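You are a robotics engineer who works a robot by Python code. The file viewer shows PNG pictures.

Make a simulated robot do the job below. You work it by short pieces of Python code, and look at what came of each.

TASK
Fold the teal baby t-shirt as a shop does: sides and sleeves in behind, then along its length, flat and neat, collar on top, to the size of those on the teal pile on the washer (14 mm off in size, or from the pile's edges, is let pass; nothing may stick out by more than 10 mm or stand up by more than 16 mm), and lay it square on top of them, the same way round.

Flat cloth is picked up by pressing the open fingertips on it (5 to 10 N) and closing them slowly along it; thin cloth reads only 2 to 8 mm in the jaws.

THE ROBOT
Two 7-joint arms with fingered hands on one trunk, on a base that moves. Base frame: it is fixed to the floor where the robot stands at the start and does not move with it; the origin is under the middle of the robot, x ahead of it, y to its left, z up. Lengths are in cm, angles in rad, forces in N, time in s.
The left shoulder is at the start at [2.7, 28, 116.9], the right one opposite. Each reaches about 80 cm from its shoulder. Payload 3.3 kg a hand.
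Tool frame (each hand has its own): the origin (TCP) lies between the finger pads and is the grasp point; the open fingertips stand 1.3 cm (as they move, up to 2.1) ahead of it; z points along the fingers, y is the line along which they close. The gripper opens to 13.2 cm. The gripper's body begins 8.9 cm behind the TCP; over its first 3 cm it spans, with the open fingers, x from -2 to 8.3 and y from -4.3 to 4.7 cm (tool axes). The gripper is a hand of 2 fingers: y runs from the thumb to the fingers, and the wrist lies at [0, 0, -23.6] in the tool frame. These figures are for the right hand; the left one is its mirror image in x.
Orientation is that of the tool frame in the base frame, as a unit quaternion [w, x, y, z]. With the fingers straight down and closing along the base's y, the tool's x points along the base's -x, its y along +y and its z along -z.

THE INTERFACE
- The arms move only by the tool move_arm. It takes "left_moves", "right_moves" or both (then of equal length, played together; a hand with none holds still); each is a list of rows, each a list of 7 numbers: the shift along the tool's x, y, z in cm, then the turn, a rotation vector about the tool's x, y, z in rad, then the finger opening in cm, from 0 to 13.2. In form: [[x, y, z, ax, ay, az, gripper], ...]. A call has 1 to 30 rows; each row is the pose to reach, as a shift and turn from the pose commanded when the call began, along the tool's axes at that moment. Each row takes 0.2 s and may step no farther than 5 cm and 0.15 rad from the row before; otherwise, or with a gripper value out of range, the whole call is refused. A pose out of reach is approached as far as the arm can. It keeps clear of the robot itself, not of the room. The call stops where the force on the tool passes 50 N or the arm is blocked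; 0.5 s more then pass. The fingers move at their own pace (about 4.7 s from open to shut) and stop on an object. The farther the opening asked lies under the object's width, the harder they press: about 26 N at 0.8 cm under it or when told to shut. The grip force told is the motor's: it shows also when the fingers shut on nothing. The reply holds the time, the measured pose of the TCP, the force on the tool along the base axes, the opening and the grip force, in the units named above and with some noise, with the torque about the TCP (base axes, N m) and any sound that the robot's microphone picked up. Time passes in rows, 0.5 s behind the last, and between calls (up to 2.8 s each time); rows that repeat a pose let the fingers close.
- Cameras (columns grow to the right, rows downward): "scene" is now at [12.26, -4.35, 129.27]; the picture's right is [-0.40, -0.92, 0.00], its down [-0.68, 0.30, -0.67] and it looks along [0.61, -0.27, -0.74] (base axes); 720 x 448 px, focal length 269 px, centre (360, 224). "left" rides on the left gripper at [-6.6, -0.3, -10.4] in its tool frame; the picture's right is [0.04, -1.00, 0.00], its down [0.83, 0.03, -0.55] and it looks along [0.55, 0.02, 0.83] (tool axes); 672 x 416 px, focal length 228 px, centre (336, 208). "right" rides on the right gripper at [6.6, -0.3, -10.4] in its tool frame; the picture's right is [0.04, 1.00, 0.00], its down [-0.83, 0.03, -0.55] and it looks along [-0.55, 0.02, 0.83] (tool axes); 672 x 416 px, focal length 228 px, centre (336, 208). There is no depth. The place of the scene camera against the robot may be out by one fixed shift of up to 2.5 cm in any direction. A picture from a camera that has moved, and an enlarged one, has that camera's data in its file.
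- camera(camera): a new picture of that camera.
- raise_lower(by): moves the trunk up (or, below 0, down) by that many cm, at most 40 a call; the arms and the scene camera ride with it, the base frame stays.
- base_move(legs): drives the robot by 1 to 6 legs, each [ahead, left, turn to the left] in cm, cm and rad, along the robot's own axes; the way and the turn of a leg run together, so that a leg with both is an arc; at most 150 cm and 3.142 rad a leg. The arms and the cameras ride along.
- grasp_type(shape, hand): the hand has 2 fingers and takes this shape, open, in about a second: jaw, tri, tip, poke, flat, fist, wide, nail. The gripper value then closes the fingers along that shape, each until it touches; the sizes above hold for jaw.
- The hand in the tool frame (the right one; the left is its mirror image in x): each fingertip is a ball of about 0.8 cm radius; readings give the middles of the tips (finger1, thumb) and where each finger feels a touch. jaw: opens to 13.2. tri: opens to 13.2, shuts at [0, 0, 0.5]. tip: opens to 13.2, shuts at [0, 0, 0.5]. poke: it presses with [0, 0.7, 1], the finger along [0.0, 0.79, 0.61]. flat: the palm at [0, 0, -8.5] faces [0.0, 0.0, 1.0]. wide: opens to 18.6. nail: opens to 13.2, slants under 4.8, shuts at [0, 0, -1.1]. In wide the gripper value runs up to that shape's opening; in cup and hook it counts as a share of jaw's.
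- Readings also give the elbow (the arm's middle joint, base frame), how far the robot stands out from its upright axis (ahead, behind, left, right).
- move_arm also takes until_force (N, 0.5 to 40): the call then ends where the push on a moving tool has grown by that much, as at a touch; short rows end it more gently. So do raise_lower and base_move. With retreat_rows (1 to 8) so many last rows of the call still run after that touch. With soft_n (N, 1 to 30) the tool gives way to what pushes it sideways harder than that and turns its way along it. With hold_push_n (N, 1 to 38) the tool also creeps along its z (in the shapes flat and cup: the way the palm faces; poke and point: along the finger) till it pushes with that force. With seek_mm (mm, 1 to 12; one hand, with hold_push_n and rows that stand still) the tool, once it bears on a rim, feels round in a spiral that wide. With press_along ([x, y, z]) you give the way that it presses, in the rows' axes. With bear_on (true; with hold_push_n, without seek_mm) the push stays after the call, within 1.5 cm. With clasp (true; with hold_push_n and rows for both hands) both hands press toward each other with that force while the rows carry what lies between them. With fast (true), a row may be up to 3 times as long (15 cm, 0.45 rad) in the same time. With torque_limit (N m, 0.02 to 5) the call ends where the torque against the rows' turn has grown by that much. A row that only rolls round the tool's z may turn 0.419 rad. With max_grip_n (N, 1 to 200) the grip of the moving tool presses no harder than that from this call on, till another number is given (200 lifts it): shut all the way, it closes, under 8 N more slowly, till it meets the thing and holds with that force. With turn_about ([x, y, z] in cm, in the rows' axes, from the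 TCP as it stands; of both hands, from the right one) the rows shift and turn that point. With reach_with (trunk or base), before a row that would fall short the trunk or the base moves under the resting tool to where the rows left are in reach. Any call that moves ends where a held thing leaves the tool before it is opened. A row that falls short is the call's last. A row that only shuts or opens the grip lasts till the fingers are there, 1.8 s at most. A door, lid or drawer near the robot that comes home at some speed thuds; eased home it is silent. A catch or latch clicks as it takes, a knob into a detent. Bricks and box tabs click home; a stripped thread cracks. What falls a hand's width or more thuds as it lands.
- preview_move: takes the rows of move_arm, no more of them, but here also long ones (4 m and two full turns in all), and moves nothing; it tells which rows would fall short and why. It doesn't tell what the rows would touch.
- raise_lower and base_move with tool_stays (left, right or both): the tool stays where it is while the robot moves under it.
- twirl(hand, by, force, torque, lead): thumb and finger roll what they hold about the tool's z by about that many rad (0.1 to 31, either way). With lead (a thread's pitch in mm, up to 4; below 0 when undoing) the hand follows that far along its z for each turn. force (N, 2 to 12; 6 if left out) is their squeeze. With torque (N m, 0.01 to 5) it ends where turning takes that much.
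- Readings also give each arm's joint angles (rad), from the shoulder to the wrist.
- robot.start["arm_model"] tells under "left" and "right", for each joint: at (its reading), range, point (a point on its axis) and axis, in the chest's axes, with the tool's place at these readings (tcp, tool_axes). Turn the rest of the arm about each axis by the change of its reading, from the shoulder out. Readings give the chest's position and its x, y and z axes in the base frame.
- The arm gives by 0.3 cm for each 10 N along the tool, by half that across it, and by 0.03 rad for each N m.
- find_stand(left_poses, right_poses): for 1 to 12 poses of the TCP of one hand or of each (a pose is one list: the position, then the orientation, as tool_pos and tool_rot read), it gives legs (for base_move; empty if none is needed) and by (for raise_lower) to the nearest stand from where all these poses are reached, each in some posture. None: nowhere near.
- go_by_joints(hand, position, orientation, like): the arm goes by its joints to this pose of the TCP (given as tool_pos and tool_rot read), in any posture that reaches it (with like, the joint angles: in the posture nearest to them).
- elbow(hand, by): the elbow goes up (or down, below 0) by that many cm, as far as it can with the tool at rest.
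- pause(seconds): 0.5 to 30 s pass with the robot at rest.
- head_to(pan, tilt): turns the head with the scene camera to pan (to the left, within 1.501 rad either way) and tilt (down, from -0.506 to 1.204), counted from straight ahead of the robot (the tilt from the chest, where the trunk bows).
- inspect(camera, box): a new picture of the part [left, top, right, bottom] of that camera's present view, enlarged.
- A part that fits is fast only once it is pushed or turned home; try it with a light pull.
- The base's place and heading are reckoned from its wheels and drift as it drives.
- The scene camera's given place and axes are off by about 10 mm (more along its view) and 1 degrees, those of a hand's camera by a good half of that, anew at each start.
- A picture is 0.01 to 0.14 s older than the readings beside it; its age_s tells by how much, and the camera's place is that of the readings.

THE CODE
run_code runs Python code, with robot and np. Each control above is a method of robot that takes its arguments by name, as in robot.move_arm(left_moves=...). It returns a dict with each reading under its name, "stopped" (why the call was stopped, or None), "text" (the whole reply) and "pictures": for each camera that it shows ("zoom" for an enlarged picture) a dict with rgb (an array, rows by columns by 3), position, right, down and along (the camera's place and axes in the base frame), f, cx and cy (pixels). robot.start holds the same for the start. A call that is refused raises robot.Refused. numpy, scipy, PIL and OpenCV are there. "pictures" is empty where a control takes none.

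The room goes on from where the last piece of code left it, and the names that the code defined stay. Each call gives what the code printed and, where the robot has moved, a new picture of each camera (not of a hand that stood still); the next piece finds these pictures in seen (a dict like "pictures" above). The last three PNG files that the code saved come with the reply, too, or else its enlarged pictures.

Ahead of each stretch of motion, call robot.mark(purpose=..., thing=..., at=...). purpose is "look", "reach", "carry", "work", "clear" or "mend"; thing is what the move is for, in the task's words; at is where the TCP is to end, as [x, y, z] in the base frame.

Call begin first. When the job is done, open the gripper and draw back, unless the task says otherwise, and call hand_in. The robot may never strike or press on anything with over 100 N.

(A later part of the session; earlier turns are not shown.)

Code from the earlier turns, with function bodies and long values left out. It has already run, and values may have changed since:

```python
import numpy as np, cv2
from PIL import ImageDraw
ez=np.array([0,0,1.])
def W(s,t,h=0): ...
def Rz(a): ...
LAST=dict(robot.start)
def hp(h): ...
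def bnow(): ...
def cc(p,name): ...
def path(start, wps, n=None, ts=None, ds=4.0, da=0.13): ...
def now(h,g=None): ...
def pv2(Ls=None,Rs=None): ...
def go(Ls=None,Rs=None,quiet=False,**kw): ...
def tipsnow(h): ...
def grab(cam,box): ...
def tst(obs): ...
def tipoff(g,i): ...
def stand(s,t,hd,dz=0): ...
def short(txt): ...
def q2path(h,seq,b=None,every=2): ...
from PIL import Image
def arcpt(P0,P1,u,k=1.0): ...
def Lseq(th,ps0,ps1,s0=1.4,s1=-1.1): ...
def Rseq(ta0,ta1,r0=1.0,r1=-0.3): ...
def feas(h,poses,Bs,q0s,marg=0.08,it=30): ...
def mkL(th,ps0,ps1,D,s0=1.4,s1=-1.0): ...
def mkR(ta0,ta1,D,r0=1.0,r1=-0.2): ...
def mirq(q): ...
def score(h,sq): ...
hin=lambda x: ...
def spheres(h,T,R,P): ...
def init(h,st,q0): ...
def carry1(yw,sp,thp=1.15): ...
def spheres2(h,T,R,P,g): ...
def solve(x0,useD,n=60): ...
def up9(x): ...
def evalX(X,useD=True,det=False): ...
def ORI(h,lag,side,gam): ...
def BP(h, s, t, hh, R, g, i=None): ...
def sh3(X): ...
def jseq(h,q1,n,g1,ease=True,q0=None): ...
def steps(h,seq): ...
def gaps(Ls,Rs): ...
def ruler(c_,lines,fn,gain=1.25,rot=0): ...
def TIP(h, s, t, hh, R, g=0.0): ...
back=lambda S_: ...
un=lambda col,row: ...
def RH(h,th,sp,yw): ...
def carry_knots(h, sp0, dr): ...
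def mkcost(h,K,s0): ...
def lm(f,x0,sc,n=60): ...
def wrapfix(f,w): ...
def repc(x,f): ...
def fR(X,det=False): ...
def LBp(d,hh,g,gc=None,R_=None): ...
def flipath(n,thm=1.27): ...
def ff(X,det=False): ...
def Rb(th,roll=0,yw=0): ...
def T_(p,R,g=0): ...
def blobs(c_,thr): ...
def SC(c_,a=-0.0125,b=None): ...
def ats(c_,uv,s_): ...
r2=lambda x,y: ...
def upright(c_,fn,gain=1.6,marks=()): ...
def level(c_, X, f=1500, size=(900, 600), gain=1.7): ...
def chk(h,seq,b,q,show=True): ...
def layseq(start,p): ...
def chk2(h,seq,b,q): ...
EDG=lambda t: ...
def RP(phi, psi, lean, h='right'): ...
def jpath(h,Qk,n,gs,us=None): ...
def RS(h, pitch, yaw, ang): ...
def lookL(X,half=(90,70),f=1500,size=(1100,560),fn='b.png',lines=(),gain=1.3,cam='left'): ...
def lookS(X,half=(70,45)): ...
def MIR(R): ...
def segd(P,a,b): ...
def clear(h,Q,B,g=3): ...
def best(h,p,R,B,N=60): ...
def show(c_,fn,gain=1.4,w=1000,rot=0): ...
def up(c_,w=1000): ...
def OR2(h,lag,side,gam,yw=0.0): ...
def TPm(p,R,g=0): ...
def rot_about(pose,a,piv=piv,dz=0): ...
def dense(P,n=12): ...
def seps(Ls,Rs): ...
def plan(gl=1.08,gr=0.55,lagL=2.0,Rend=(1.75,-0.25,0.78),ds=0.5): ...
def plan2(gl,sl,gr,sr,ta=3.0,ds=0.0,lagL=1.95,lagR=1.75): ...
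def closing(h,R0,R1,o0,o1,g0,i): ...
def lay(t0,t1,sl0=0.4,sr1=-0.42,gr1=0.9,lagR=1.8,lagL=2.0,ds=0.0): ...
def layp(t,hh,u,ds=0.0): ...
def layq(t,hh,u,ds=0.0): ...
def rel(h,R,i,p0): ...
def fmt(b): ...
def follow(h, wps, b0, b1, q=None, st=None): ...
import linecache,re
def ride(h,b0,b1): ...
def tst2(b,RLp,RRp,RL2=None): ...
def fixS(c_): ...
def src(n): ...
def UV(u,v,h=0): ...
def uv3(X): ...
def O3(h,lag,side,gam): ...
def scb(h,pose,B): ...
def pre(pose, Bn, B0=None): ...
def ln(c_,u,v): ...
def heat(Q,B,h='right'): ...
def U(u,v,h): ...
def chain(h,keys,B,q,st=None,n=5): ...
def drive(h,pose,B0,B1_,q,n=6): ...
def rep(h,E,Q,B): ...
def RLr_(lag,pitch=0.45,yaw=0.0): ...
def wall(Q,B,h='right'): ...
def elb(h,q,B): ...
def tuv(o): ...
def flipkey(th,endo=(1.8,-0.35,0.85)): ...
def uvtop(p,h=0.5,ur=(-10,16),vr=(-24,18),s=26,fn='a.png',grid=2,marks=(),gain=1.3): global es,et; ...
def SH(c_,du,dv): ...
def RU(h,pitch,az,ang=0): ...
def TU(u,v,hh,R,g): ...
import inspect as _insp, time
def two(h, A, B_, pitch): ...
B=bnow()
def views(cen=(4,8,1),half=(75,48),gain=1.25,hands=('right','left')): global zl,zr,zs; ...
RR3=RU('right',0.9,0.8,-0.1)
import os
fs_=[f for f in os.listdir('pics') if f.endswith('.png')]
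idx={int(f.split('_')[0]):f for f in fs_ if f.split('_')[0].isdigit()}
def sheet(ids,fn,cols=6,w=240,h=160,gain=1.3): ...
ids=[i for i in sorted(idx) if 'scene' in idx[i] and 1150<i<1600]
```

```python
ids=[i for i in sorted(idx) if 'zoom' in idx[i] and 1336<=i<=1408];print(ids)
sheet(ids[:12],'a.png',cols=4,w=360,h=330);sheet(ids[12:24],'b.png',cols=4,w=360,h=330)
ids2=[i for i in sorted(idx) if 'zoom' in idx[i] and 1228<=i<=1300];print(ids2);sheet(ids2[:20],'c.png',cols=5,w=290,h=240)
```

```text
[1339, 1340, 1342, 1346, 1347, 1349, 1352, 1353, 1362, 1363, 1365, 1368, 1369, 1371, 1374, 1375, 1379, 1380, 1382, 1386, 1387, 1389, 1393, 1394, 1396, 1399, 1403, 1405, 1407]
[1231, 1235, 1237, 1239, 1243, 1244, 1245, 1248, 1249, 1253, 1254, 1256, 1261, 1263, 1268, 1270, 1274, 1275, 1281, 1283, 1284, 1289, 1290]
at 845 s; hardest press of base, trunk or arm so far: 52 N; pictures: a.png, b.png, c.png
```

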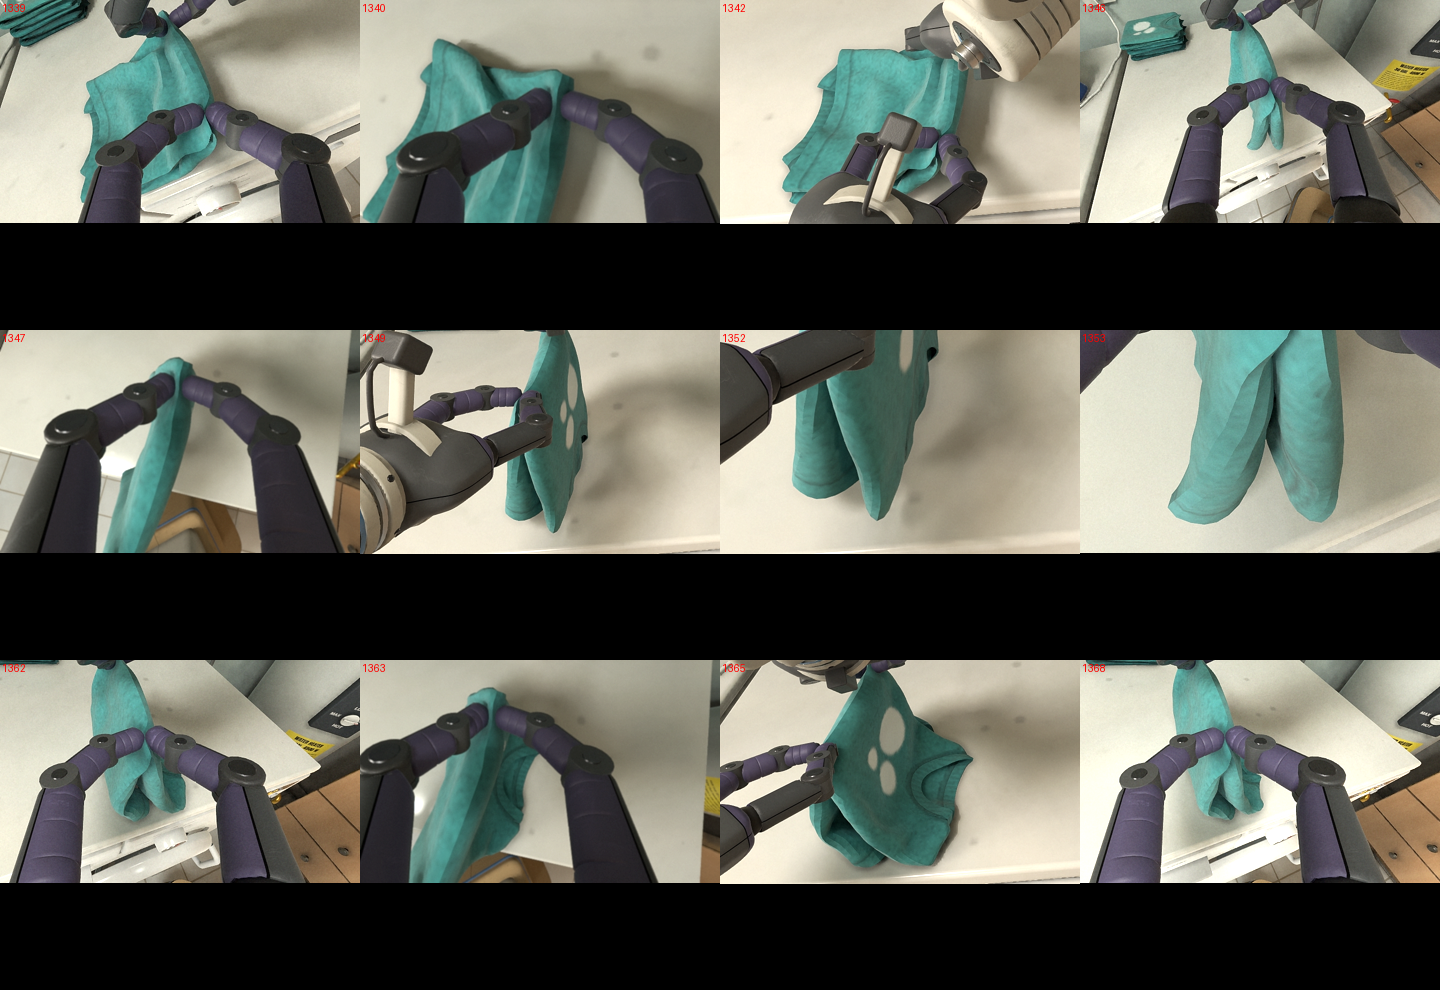

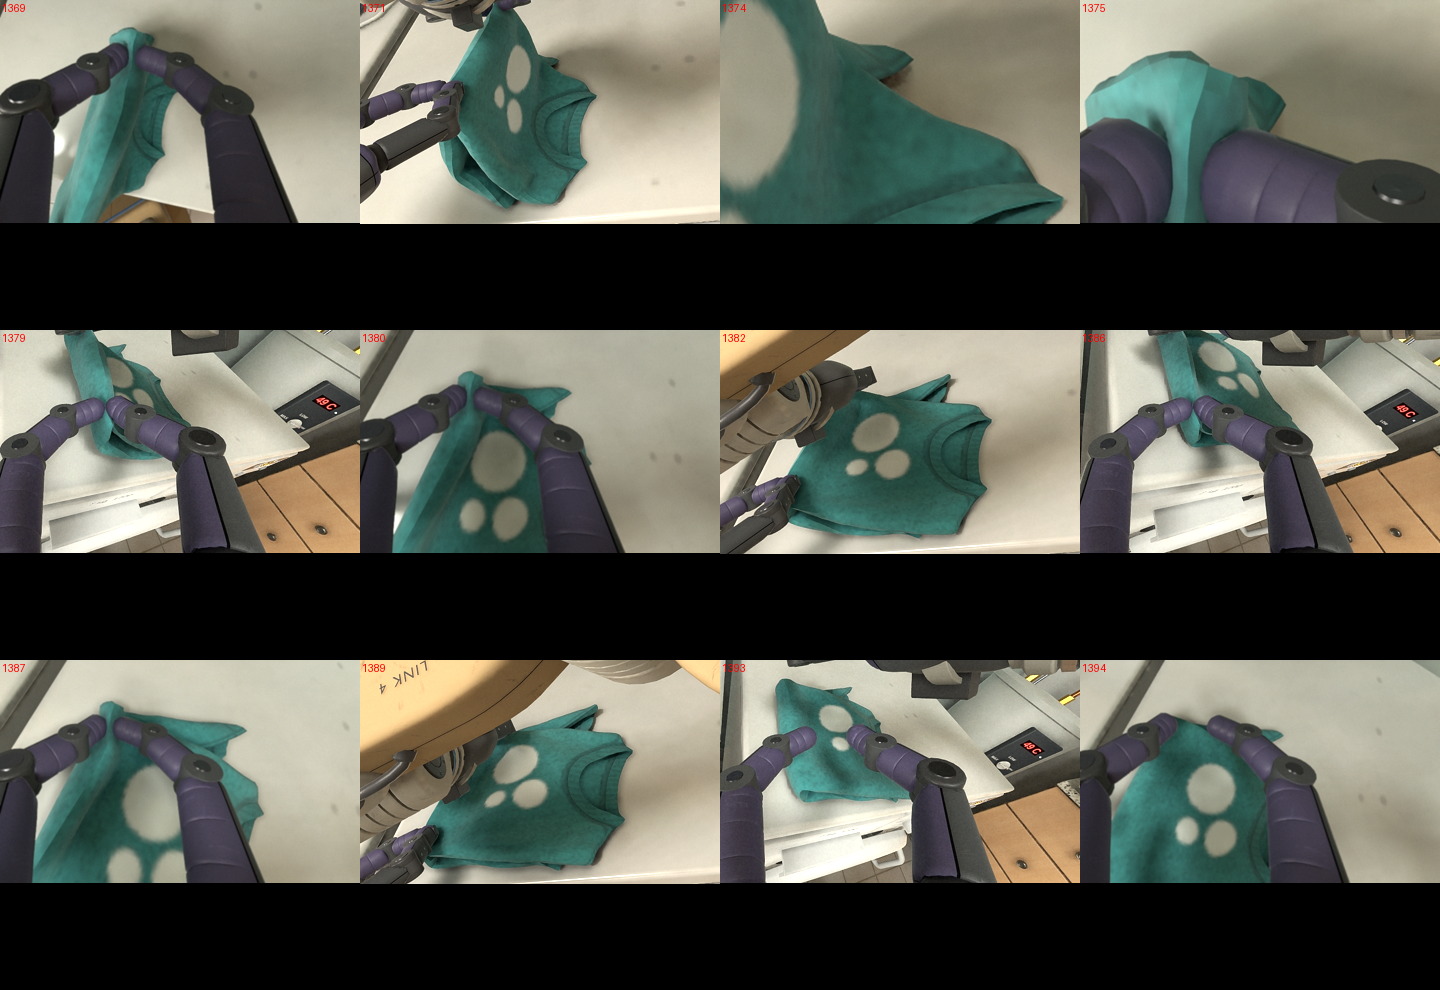

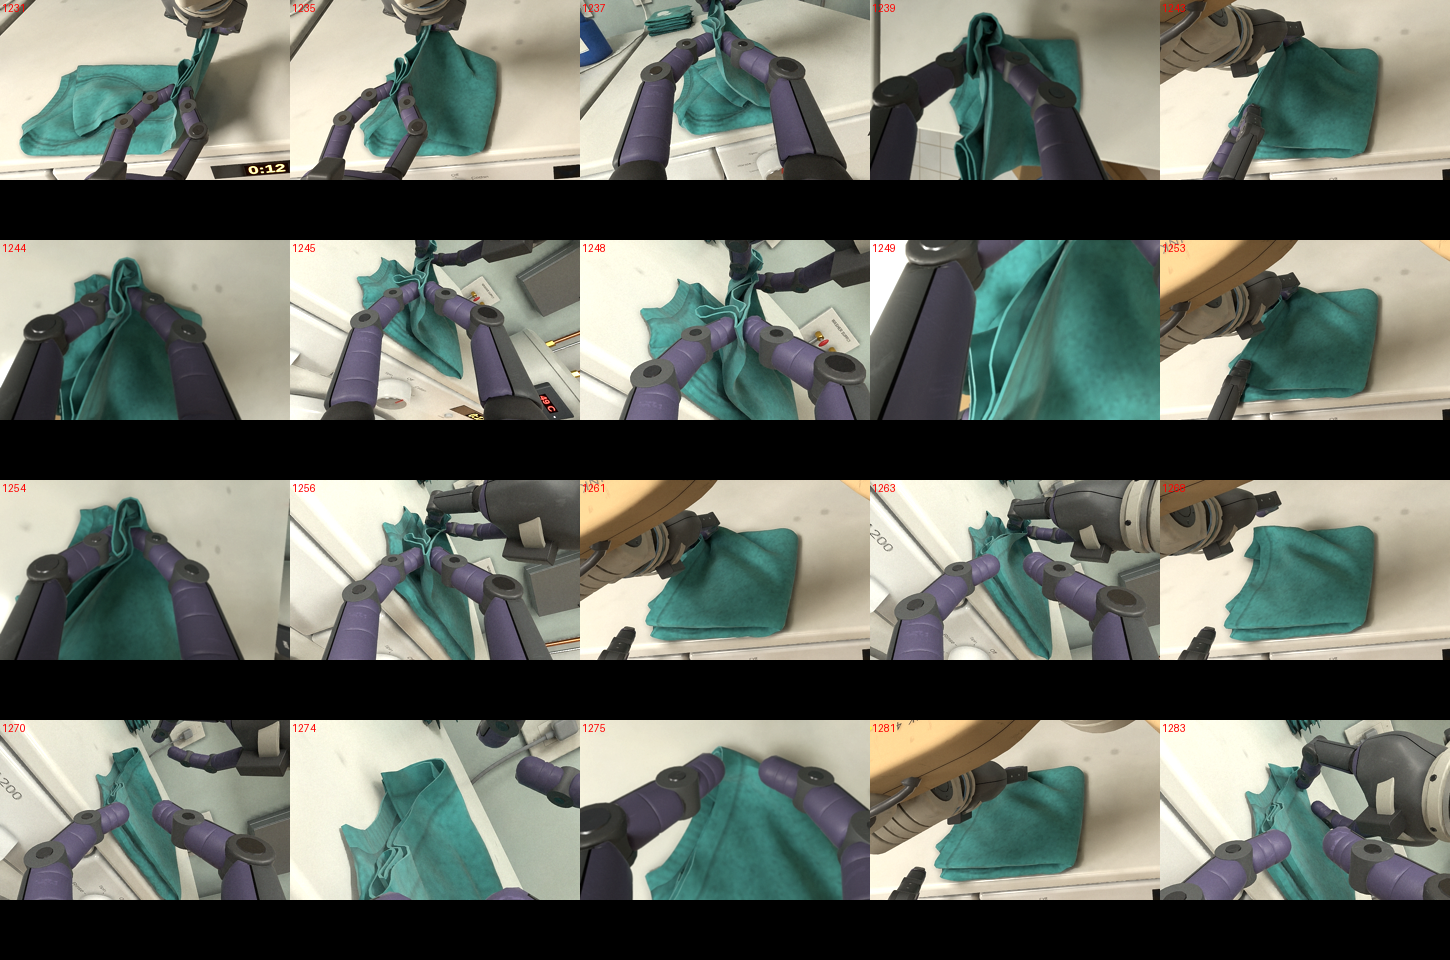

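```python
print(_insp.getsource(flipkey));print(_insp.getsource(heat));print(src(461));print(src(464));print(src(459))
RLa=RLr_(0.35,0.48,0.03);RR0=O3('right',0.25,-0.1,0.75)
dz=bnow()[3]
for b_ in [(-46.2,-18.2,0.42),(-48,-20,0.36),(-50,-22,0.33),(-50.5,-25,0.3)]:
    BB=stand(*b_,dz);o=[]
    for h,ps in (('left',[BP('left',*U(-8.3,-24.2,-0.4),RLa,5.0),BP('left',*U(-2.2,-23.4,0.8),RLa,0.3)]),('right',[BP('right',*U(9.5,-25,-3),RR0,5.0),BP('right',*U(9.5,-23.4,0.8),RR0,0.3)])):
        for p in ps:
            x=best(h,p[0],p[1],BB,N=40);o.append(None if x is None else (float(x[0]),x[1].tolist()))
    print(b_);[print('   ',x) for x in o]
```

```text
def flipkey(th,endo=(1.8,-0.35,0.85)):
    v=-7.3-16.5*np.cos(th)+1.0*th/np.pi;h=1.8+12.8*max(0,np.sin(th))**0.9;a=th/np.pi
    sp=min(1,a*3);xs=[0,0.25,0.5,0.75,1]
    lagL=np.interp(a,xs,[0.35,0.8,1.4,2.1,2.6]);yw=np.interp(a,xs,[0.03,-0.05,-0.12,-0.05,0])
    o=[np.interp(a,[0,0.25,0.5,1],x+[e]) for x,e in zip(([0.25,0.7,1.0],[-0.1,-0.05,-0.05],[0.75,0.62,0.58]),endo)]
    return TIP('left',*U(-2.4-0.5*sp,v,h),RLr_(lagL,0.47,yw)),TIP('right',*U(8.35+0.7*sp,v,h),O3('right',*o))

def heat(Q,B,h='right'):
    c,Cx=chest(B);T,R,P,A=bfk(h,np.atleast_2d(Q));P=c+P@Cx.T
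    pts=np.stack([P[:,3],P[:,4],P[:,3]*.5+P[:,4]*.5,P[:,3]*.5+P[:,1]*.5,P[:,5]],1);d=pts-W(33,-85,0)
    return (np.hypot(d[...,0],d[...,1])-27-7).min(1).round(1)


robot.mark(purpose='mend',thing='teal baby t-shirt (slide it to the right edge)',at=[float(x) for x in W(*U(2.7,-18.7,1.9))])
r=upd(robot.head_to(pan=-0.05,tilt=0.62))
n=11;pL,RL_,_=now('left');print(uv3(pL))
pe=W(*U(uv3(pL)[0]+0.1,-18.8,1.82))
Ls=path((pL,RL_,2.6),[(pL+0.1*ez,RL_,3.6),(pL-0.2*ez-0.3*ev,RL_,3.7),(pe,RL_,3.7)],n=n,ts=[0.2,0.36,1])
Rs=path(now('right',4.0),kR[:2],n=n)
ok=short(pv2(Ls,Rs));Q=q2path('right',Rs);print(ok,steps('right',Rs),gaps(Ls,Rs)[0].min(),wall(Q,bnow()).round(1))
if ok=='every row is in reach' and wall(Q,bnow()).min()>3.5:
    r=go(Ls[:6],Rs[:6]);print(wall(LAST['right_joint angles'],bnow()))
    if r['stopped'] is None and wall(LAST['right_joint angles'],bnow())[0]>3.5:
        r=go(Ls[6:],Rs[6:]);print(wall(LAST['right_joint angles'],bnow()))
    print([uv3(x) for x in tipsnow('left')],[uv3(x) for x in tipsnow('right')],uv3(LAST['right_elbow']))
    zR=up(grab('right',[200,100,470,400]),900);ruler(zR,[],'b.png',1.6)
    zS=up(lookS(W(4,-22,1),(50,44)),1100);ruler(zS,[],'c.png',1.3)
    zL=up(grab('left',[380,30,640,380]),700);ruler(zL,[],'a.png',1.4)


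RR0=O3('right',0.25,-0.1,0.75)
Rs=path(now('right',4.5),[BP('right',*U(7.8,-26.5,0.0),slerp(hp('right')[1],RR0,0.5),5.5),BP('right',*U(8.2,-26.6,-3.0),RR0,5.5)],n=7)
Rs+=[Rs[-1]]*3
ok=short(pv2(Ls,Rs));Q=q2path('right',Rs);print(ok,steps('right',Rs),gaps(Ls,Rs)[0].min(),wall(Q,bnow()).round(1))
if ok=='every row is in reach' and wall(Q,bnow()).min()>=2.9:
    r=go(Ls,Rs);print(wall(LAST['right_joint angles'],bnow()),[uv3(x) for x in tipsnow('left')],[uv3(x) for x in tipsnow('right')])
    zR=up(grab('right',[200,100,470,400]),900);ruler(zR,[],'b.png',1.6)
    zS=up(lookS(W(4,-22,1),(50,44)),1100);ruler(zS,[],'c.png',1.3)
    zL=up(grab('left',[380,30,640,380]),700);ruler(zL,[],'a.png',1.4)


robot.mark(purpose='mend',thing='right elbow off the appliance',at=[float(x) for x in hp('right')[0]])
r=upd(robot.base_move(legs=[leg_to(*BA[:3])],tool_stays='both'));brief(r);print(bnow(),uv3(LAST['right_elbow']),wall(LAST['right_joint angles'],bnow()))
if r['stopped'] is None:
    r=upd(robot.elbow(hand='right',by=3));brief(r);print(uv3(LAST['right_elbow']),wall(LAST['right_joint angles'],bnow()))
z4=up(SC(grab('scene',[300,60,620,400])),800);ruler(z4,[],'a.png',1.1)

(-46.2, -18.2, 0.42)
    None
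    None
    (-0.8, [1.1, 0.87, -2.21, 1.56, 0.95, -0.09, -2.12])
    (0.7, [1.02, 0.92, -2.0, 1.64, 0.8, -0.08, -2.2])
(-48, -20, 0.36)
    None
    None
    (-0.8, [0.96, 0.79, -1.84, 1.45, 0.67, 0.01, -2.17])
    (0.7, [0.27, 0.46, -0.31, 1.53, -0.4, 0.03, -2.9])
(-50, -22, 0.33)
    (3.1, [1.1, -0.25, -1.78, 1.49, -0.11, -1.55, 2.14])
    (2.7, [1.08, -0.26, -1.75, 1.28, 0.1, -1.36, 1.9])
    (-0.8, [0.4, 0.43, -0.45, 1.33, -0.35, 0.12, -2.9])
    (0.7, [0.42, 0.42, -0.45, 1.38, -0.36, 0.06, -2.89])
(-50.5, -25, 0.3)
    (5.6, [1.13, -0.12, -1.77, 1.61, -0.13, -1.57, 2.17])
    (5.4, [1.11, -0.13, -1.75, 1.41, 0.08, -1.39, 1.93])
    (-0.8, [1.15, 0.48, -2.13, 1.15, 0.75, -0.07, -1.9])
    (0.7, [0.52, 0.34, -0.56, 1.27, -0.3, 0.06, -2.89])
at 845 s; hardest press of base, trunk or arm so far: 52 N; pictures: none, as the robot has not moved
```

```python
fr=cc(robot.camera(camera='right')['pictures']['right'],'right')
uvtop(fr,h=0.0,ur=(-9,16),vr=(-26,-4),s=36,fn='a.png',grid=1)
RS1=RU('right',0.9,1.1,-0.05)
def flat(R,h='right'):  # roll about z till both balls stand equally high
    y=R[:,1];x=R[:,0];a=np.arctan2(y[2],x[2]) if abs(x[2])>1e-6 else 0
    for a_ in (a,a-np.pi,a+np.pi):
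        if abs(a_)<1.6: return R@Rz(a_)
RS1=flat(RS1);print(RS1[:,1].round(2))
Rs=path(now('right',0),[TU(0.6,-14.0,2.6,RR3,1.3),TU(3.6,-10.2,3.6,RS1,5.4),TU(3.9,-9.5,1.6,RS1,5.7),TU(3.9,-9.6,1.08,RS1,5.7)],n=12,ts=[2,8,11,12])
R2=path(Rs[-1],[TU(3.9,-18.9,1.08,RS1,5.7)],n=8)
Ls=path(now('left'),[(hp('left')[0]+1.5*ez,hp('left')[1],2.8),TU(1.0,5.0,7.0,RU('left',0.5,-0.7,-0.4),3.5)],n=12)
print(short(pv2(Ls+[Ls[-1]]*8,Rs+R2)),gaps(Ls,Rs)[0].min(),steps('left',Ls),steps('right',Rs));Q=q2path('right',Rs+R2);print(wall(Q,B).round(1),heat(Q,B).min(),Q[-1].round(2))
```

```text
[ 0.96 -0.3  -0.  ]
[('right', '19, 20', '(1 is at the shoulder)')] 10.5 (np.float64(1.24), np.float64(0.037)) (np.float64(1.09), np.float64(0.064))
[18.3 18.2 17.9 18.1 18.6 19.2 19.9 20.3 20.7 21.  21.3 21.3 20.6 20.2
 19.9 19.7 19.3 18.7 18.1 17.5] 22.3 [ 2.06  0.87 -2.55  1.93 -0.28 -0.01 -2.98]
at 845 s; hardest press of base, trunk or arm so far: 52 N; pictures: scene, a.png
```

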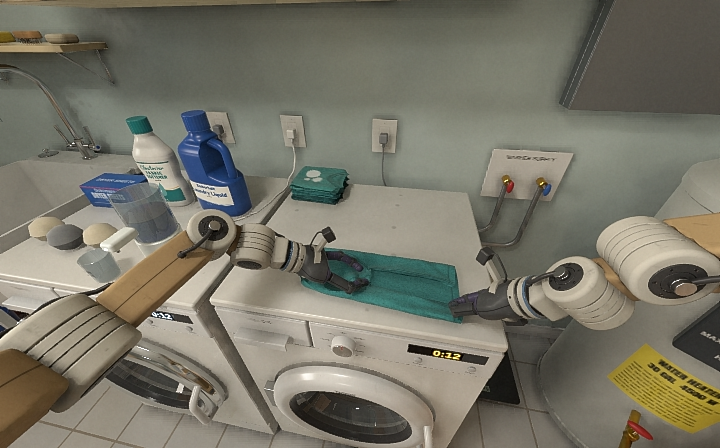

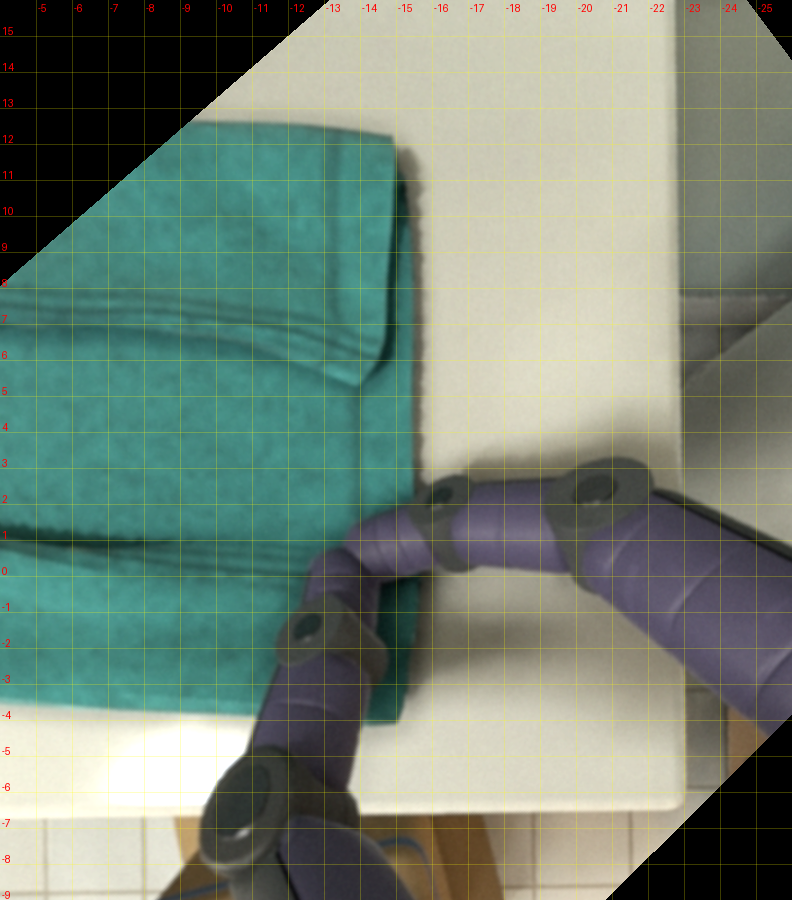

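```python
RS1=RU('right',0.9,0.85,0);RS2=RU('right',0.9,0.85,0)
Rs=path(now('right',0),[TU(0.6,-13.9,2.6,RR3,1.3),TU(3.6,-9.8,3.6,RS1,6.0),TU(4.0,-9.0,1.6,RS1,6.4),TU(4.0,-9.0,1.1,RS1,6.4)],n=13,ts=[2,9,12,13])
R2=path(Rs[-1],[TU(4.0,-19.2,1.1,RS1,6.4)],n=9)
Ls=path(now('left'),[(hp('left')[0]+1.5*ez,hp('left')[1],2.8),TU(1.0,5.0,7.0,RU('left',0.5,-0.7,-0.4),3.5)],n=13)
ok=short(pv2(Ls+[Ls[-1]]*9,Rs+R2));Q=q2path('right',Rs+R2);print(ok,gaps(Ls,Rs)[0].min(),wall(Q,B).min(),Q[-1].round(2),[uv3(Rs[-1][0]+RS1@tipoff(6.4,i)) for i in (0,1)])
assert ok=='every row is in reach'
robot.mark(purpose='work',thing='teal baby t-shirt (slide its hem over the edge for the fold)',at=[float(x) for x in R2[-1][0]])
r=go(Ls,Rs);print([uv3(t) for t in tipsnow('right')]);views(cen=(4,2,1),half=(100,55))
```

```text
every row is in reach 9.1 14.299999999999997 [ 1.86  1.04 -2.25  2.04 -0.45 -0.27 -2.92] [array([  6.98, -11.59,   1.08]), array([ 0.97, -6.31,  1.08])]
t=848.6 stopped=None
L st=[0.15 5.45] h=7.19 F=[2.6, 0.5, -1.3] w=3.25 g=0.1 q=[0.78, 0.31, -0.75, 1.76, -0.85, -0.59, 2.24] tips=[[0.07, 2.55, 0.59], [0.07, -2.57, 0.46]]
R st=[ 4.61 -8.86] h=1.44 F=[-0.1, 0.1, 1.7] w=6.35 g=0.0 q=[1.81, 0.68, -2.15, 1.97, -0.52, -0.4, -2.63] tips=[[-0.05, 4.0, 0.51], [-0.03, -3.96, 0.47]]
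left joints allow a turn about the tool's z of: [6.109, -1.222]
right joints allow a turn about the tool's z of: [5.934, -0.524]
hardest press of base, trunk or arm so far: 52 N
stops so far: 3
[array([  7.03, -11.66,   1.03]), array([ 1.06, -6.4 ,  1.04])]
at 849 s; hardest press of base, trunk or arm so far: 52 N; pictures: scene, right, left, s.png, r.png, l.png
```

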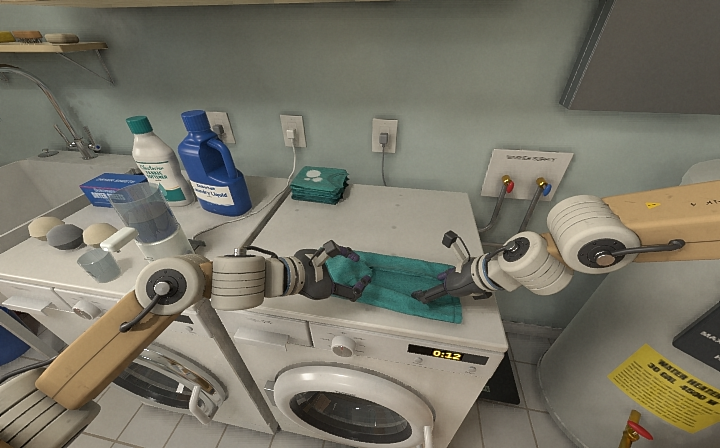

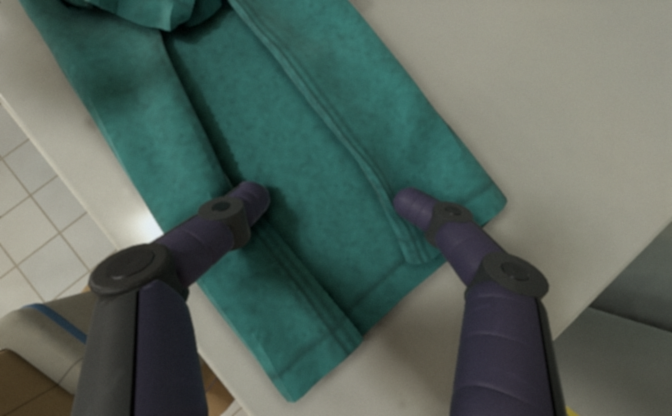

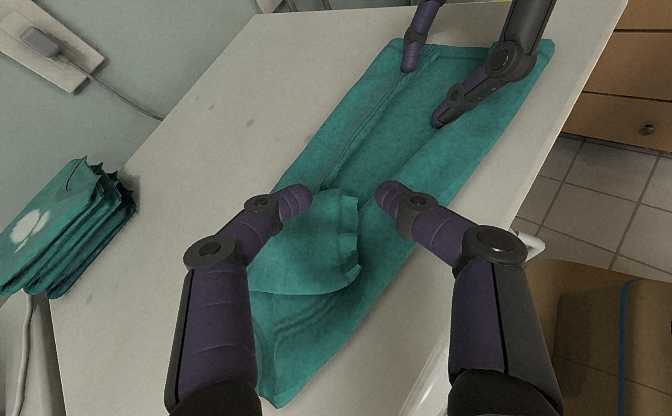

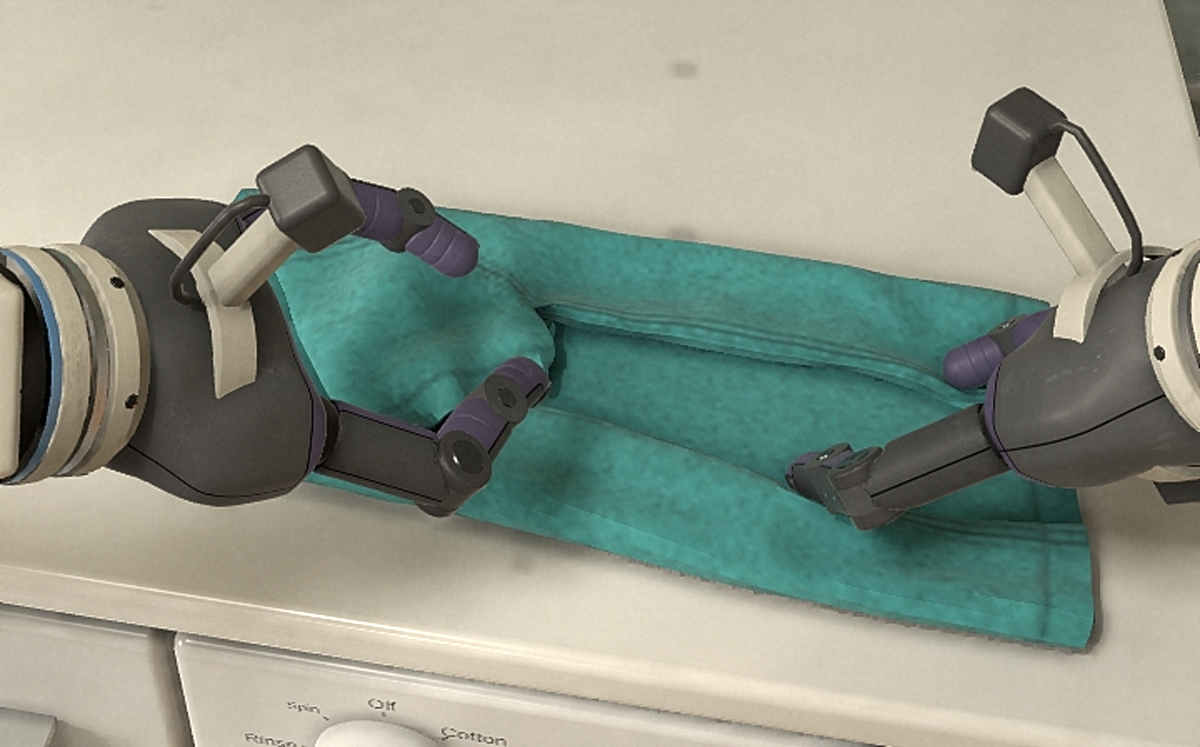

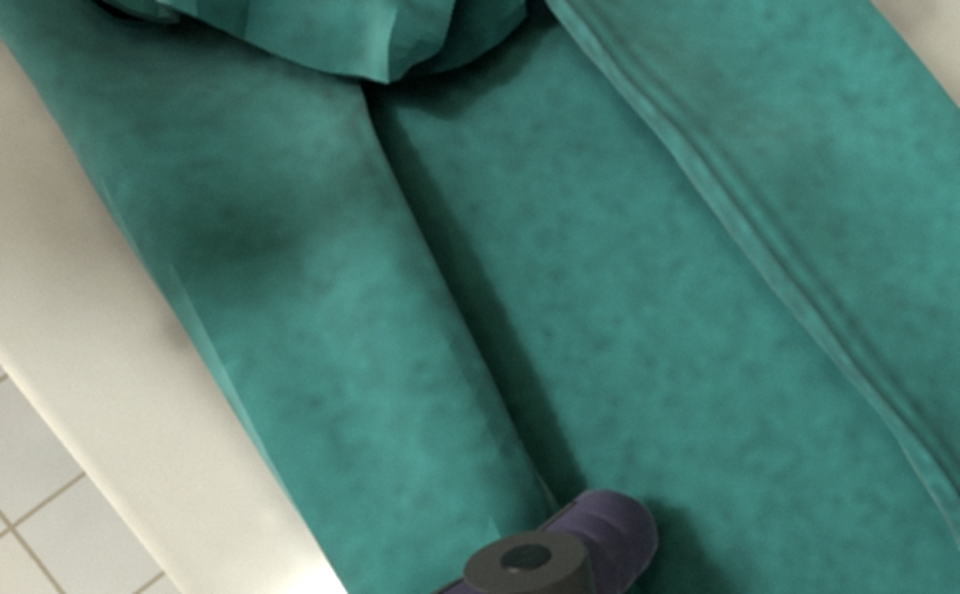

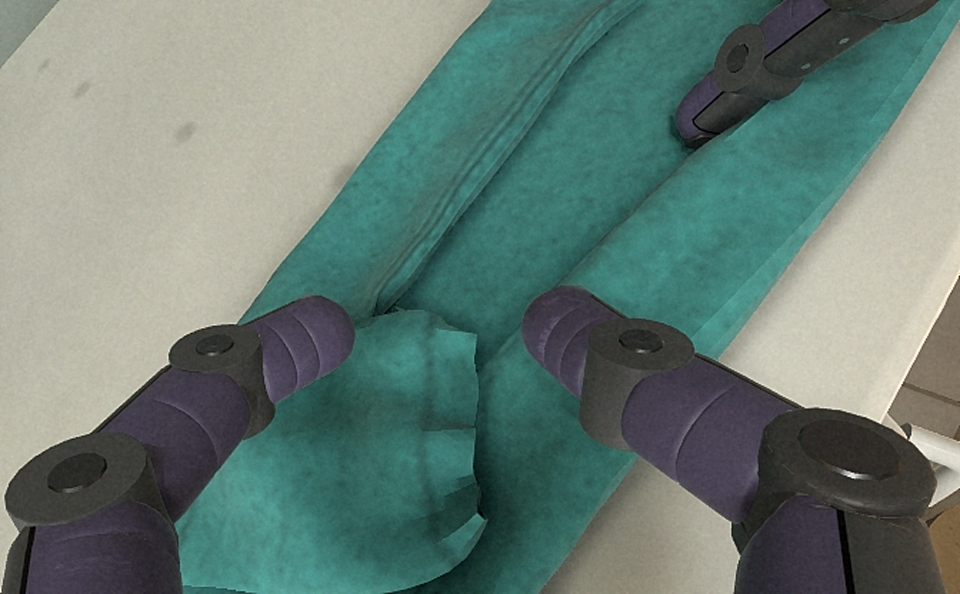

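```python
R2=path(now('right',6.4),[TU(4.0,-19.2,1.08,RS1,6.4)],n=9)
r=go(None,R2);print([uv3(t) for t in tipsnow('right')],wall(LAST['right_joint angles'],bnow()));views(cen=(4,-8,1),half=(110,62))
fr=cc(robot.camera(camera='right')['pictures']['right'],'right');uvtop(fr,h=0.4,ur=(-9,16),vr=(-29,-5),s=36,fn='r.png',grid=1)
```

```text
t=850.9 stopped=None
L st=[0.16 5.4 ] h=7.19 F=[2.4, 0.5, -1.5] w=3.25 g=0.0 q=[0.78, 0.31, -0.75, 1.76, -0.85, -0.59, 2.24] tips=[[0.07, 2.55, 0.59], [0.07, -2.57, 0.46]]
R st=[  5.46 -19.04] h=1.40 F=[0.2, 0.6, 2.0] w=6.38 g=0.1 q=[1.86, 1.05, -2.22, 2.05, -0.48, -0.28, -2.91] tips=[[-0.05, 4.0, 0.51], [-0.03, -3.96, 0.47]]
right joints allow a turn about the tool's z of: [5.934, -0.175]
hardest press of base, trunk or arm so far: 52 N
stops so far: 3
[array([  7.01, -21.87,   0.97]), array([  1.04, -16.61,   1.01])] [14.2]
at 851 s; hardest press of base, trunk or arm so far: 52 N; pictures: scene, right, s.png, l.png, r.png
```

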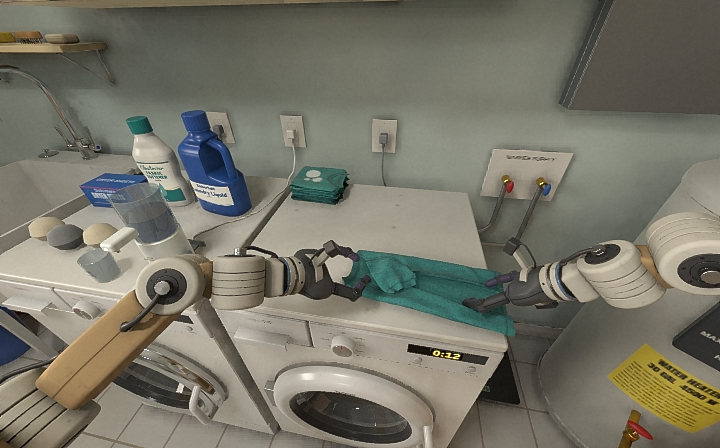

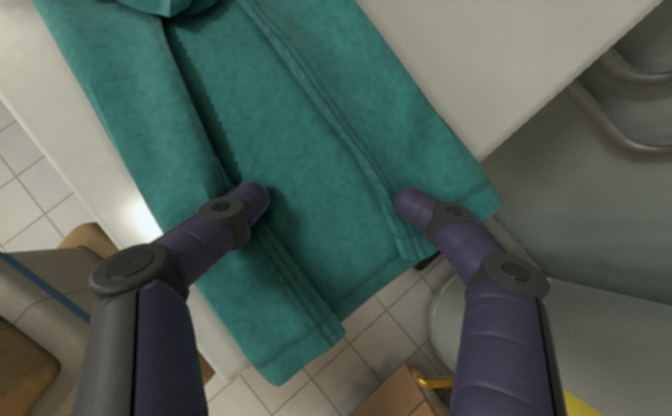

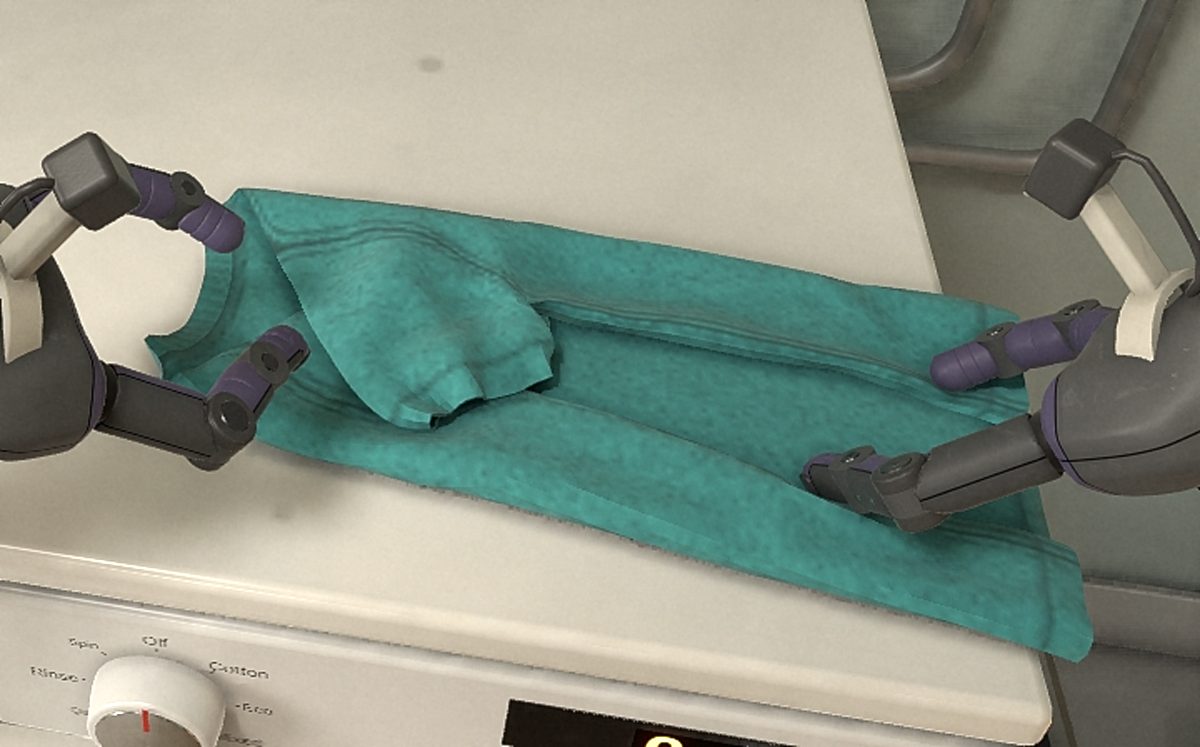

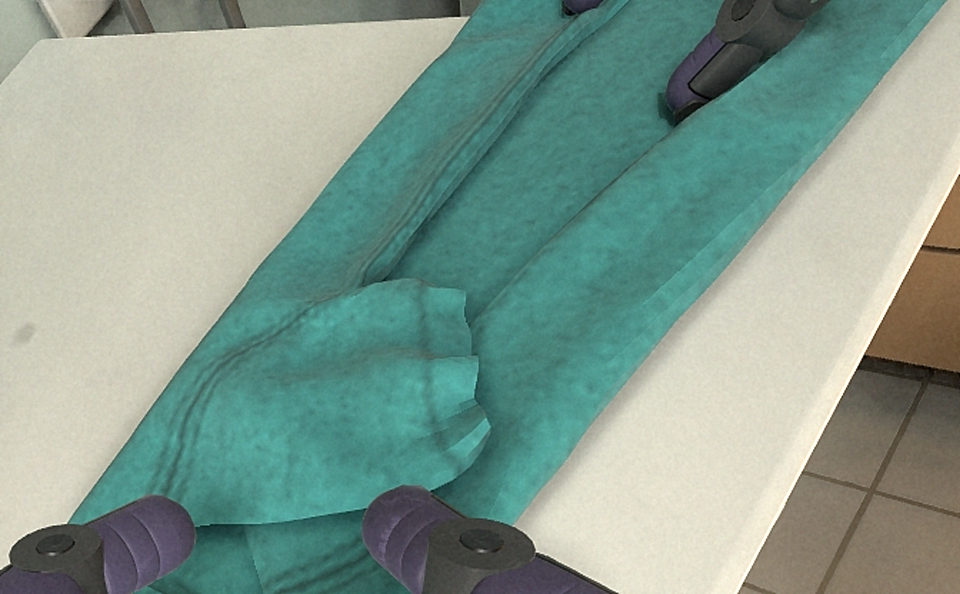

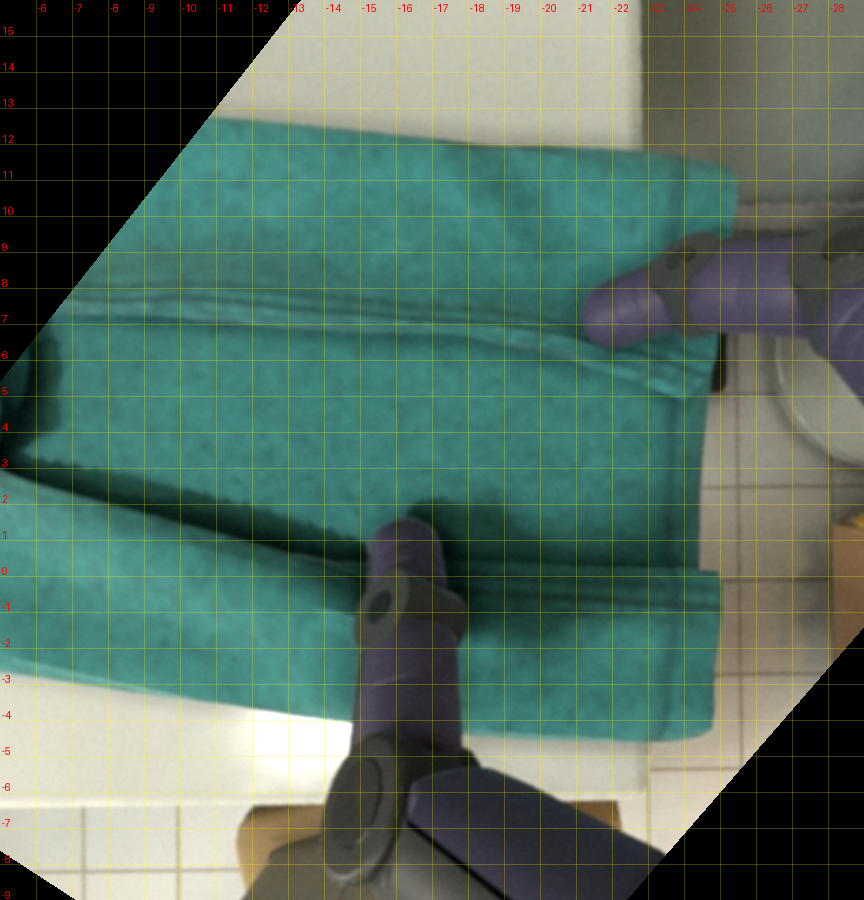

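```python
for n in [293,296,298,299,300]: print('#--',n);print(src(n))
ids2=[i for i in sorted(idx) if 'zoom' in idx[i] and 1095<=i<=1158];print(ids2);sheet(ids2[-20:],'c.png',cols=5,w=290,h=220)
zr=up(grab('right',[220,250,460,400]),1000);Image.fromarray(np.clip(zr['rgb']*1.5,0,255).astype('u1')).save('r.png')
zs=up(SH(lookS(W(*U(2,-22,0.5)),half=(40,36)),0.3,-0.4),1000);Image.fromarray(np.clip(zs['rgb']*1.4,0,255).astype('u1')).save('s.png')
```

```text
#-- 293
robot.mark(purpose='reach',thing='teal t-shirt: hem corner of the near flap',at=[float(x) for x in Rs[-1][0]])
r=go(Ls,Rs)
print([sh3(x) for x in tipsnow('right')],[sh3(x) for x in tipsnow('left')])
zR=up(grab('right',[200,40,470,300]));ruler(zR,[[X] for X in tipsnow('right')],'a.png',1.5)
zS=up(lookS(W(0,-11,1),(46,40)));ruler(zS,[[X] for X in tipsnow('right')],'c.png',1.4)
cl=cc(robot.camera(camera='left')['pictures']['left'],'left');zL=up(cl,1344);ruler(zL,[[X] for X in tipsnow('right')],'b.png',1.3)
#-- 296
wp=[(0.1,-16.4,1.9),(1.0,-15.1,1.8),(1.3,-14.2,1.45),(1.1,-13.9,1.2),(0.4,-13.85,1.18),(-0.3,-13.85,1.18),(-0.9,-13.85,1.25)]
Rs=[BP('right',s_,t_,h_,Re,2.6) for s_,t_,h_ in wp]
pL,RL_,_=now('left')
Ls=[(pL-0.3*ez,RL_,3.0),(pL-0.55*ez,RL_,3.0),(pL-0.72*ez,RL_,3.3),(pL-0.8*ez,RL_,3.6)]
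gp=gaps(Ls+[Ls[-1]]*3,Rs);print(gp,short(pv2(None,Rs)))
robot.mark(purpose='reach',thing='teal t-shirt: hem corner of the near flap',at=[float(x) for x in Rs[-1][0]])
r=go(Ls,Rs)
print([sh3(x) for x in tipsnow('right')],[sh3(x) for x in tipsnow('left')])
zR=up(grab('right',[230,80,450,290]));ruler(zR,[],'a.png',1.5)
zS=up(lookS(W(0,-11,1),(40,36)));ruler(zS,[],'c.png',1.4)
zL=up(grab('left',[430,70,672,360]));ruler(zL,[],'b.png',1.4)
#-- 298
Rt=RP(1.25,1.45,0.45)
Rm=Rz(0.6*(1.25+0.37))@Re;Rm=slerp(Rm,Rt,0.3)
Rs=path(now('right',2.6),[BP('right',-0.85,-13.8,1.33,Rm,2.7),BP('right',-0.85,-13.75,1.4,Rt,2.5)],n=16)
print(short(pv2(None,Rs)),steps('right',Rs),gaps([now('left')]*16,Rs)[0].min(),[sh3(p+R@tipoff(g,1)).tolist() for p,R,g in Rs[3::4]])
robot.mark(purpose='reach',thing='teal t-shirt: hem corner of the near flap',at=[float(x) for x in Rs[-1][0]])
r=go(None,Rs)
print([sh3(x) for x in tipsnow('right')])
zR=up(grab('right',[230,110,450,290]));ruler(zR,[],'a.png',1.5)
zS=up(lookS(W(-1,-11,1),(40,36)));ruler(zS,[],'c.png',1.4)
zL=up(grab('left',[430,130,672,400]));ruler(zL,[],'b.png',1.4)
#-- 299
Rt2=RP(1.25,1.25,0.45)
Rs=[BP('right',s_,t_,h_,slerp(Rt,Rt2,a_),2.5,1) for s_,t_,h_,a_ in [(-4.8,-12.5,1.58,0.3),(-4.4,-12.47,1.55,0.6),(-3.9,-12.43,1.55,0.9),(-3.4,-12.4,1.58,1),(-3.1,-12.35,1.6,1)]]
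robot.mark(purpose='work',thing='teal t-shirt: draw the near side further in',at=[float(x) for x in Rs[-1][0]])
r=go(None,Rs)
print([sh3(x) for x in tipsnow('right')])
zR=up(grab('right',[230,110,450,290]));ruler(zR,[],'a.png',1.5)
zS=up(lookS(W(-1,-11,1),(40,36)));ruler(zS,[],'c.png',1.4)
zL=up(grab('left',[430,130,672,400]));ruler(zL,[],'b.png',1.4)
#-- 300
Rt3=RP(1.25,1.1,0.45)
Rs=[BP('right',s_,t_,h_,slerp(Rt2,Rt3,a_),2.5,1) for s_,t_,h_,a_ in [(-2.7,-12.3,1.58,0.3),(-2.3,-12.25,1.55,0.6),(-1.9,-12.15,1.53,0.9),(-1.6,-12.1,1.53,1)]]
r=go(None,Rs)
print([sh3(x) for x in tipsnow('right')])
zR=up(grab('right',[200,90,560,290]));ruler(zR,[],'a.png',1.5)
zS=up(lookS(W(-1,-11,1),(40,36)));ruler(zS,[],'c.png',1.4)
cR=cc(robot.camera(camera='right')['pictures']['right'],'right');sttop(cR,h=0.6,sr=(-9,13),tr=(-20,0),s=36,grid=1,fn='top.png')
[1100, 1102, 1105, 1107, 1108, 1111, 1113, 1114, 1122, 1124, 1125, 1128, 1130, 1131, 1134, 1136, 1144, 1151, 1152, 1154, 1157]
at 851 s; hardest press of base, trunk or arm so far: 52 N; pictures: c.png, r.png, s.png
```

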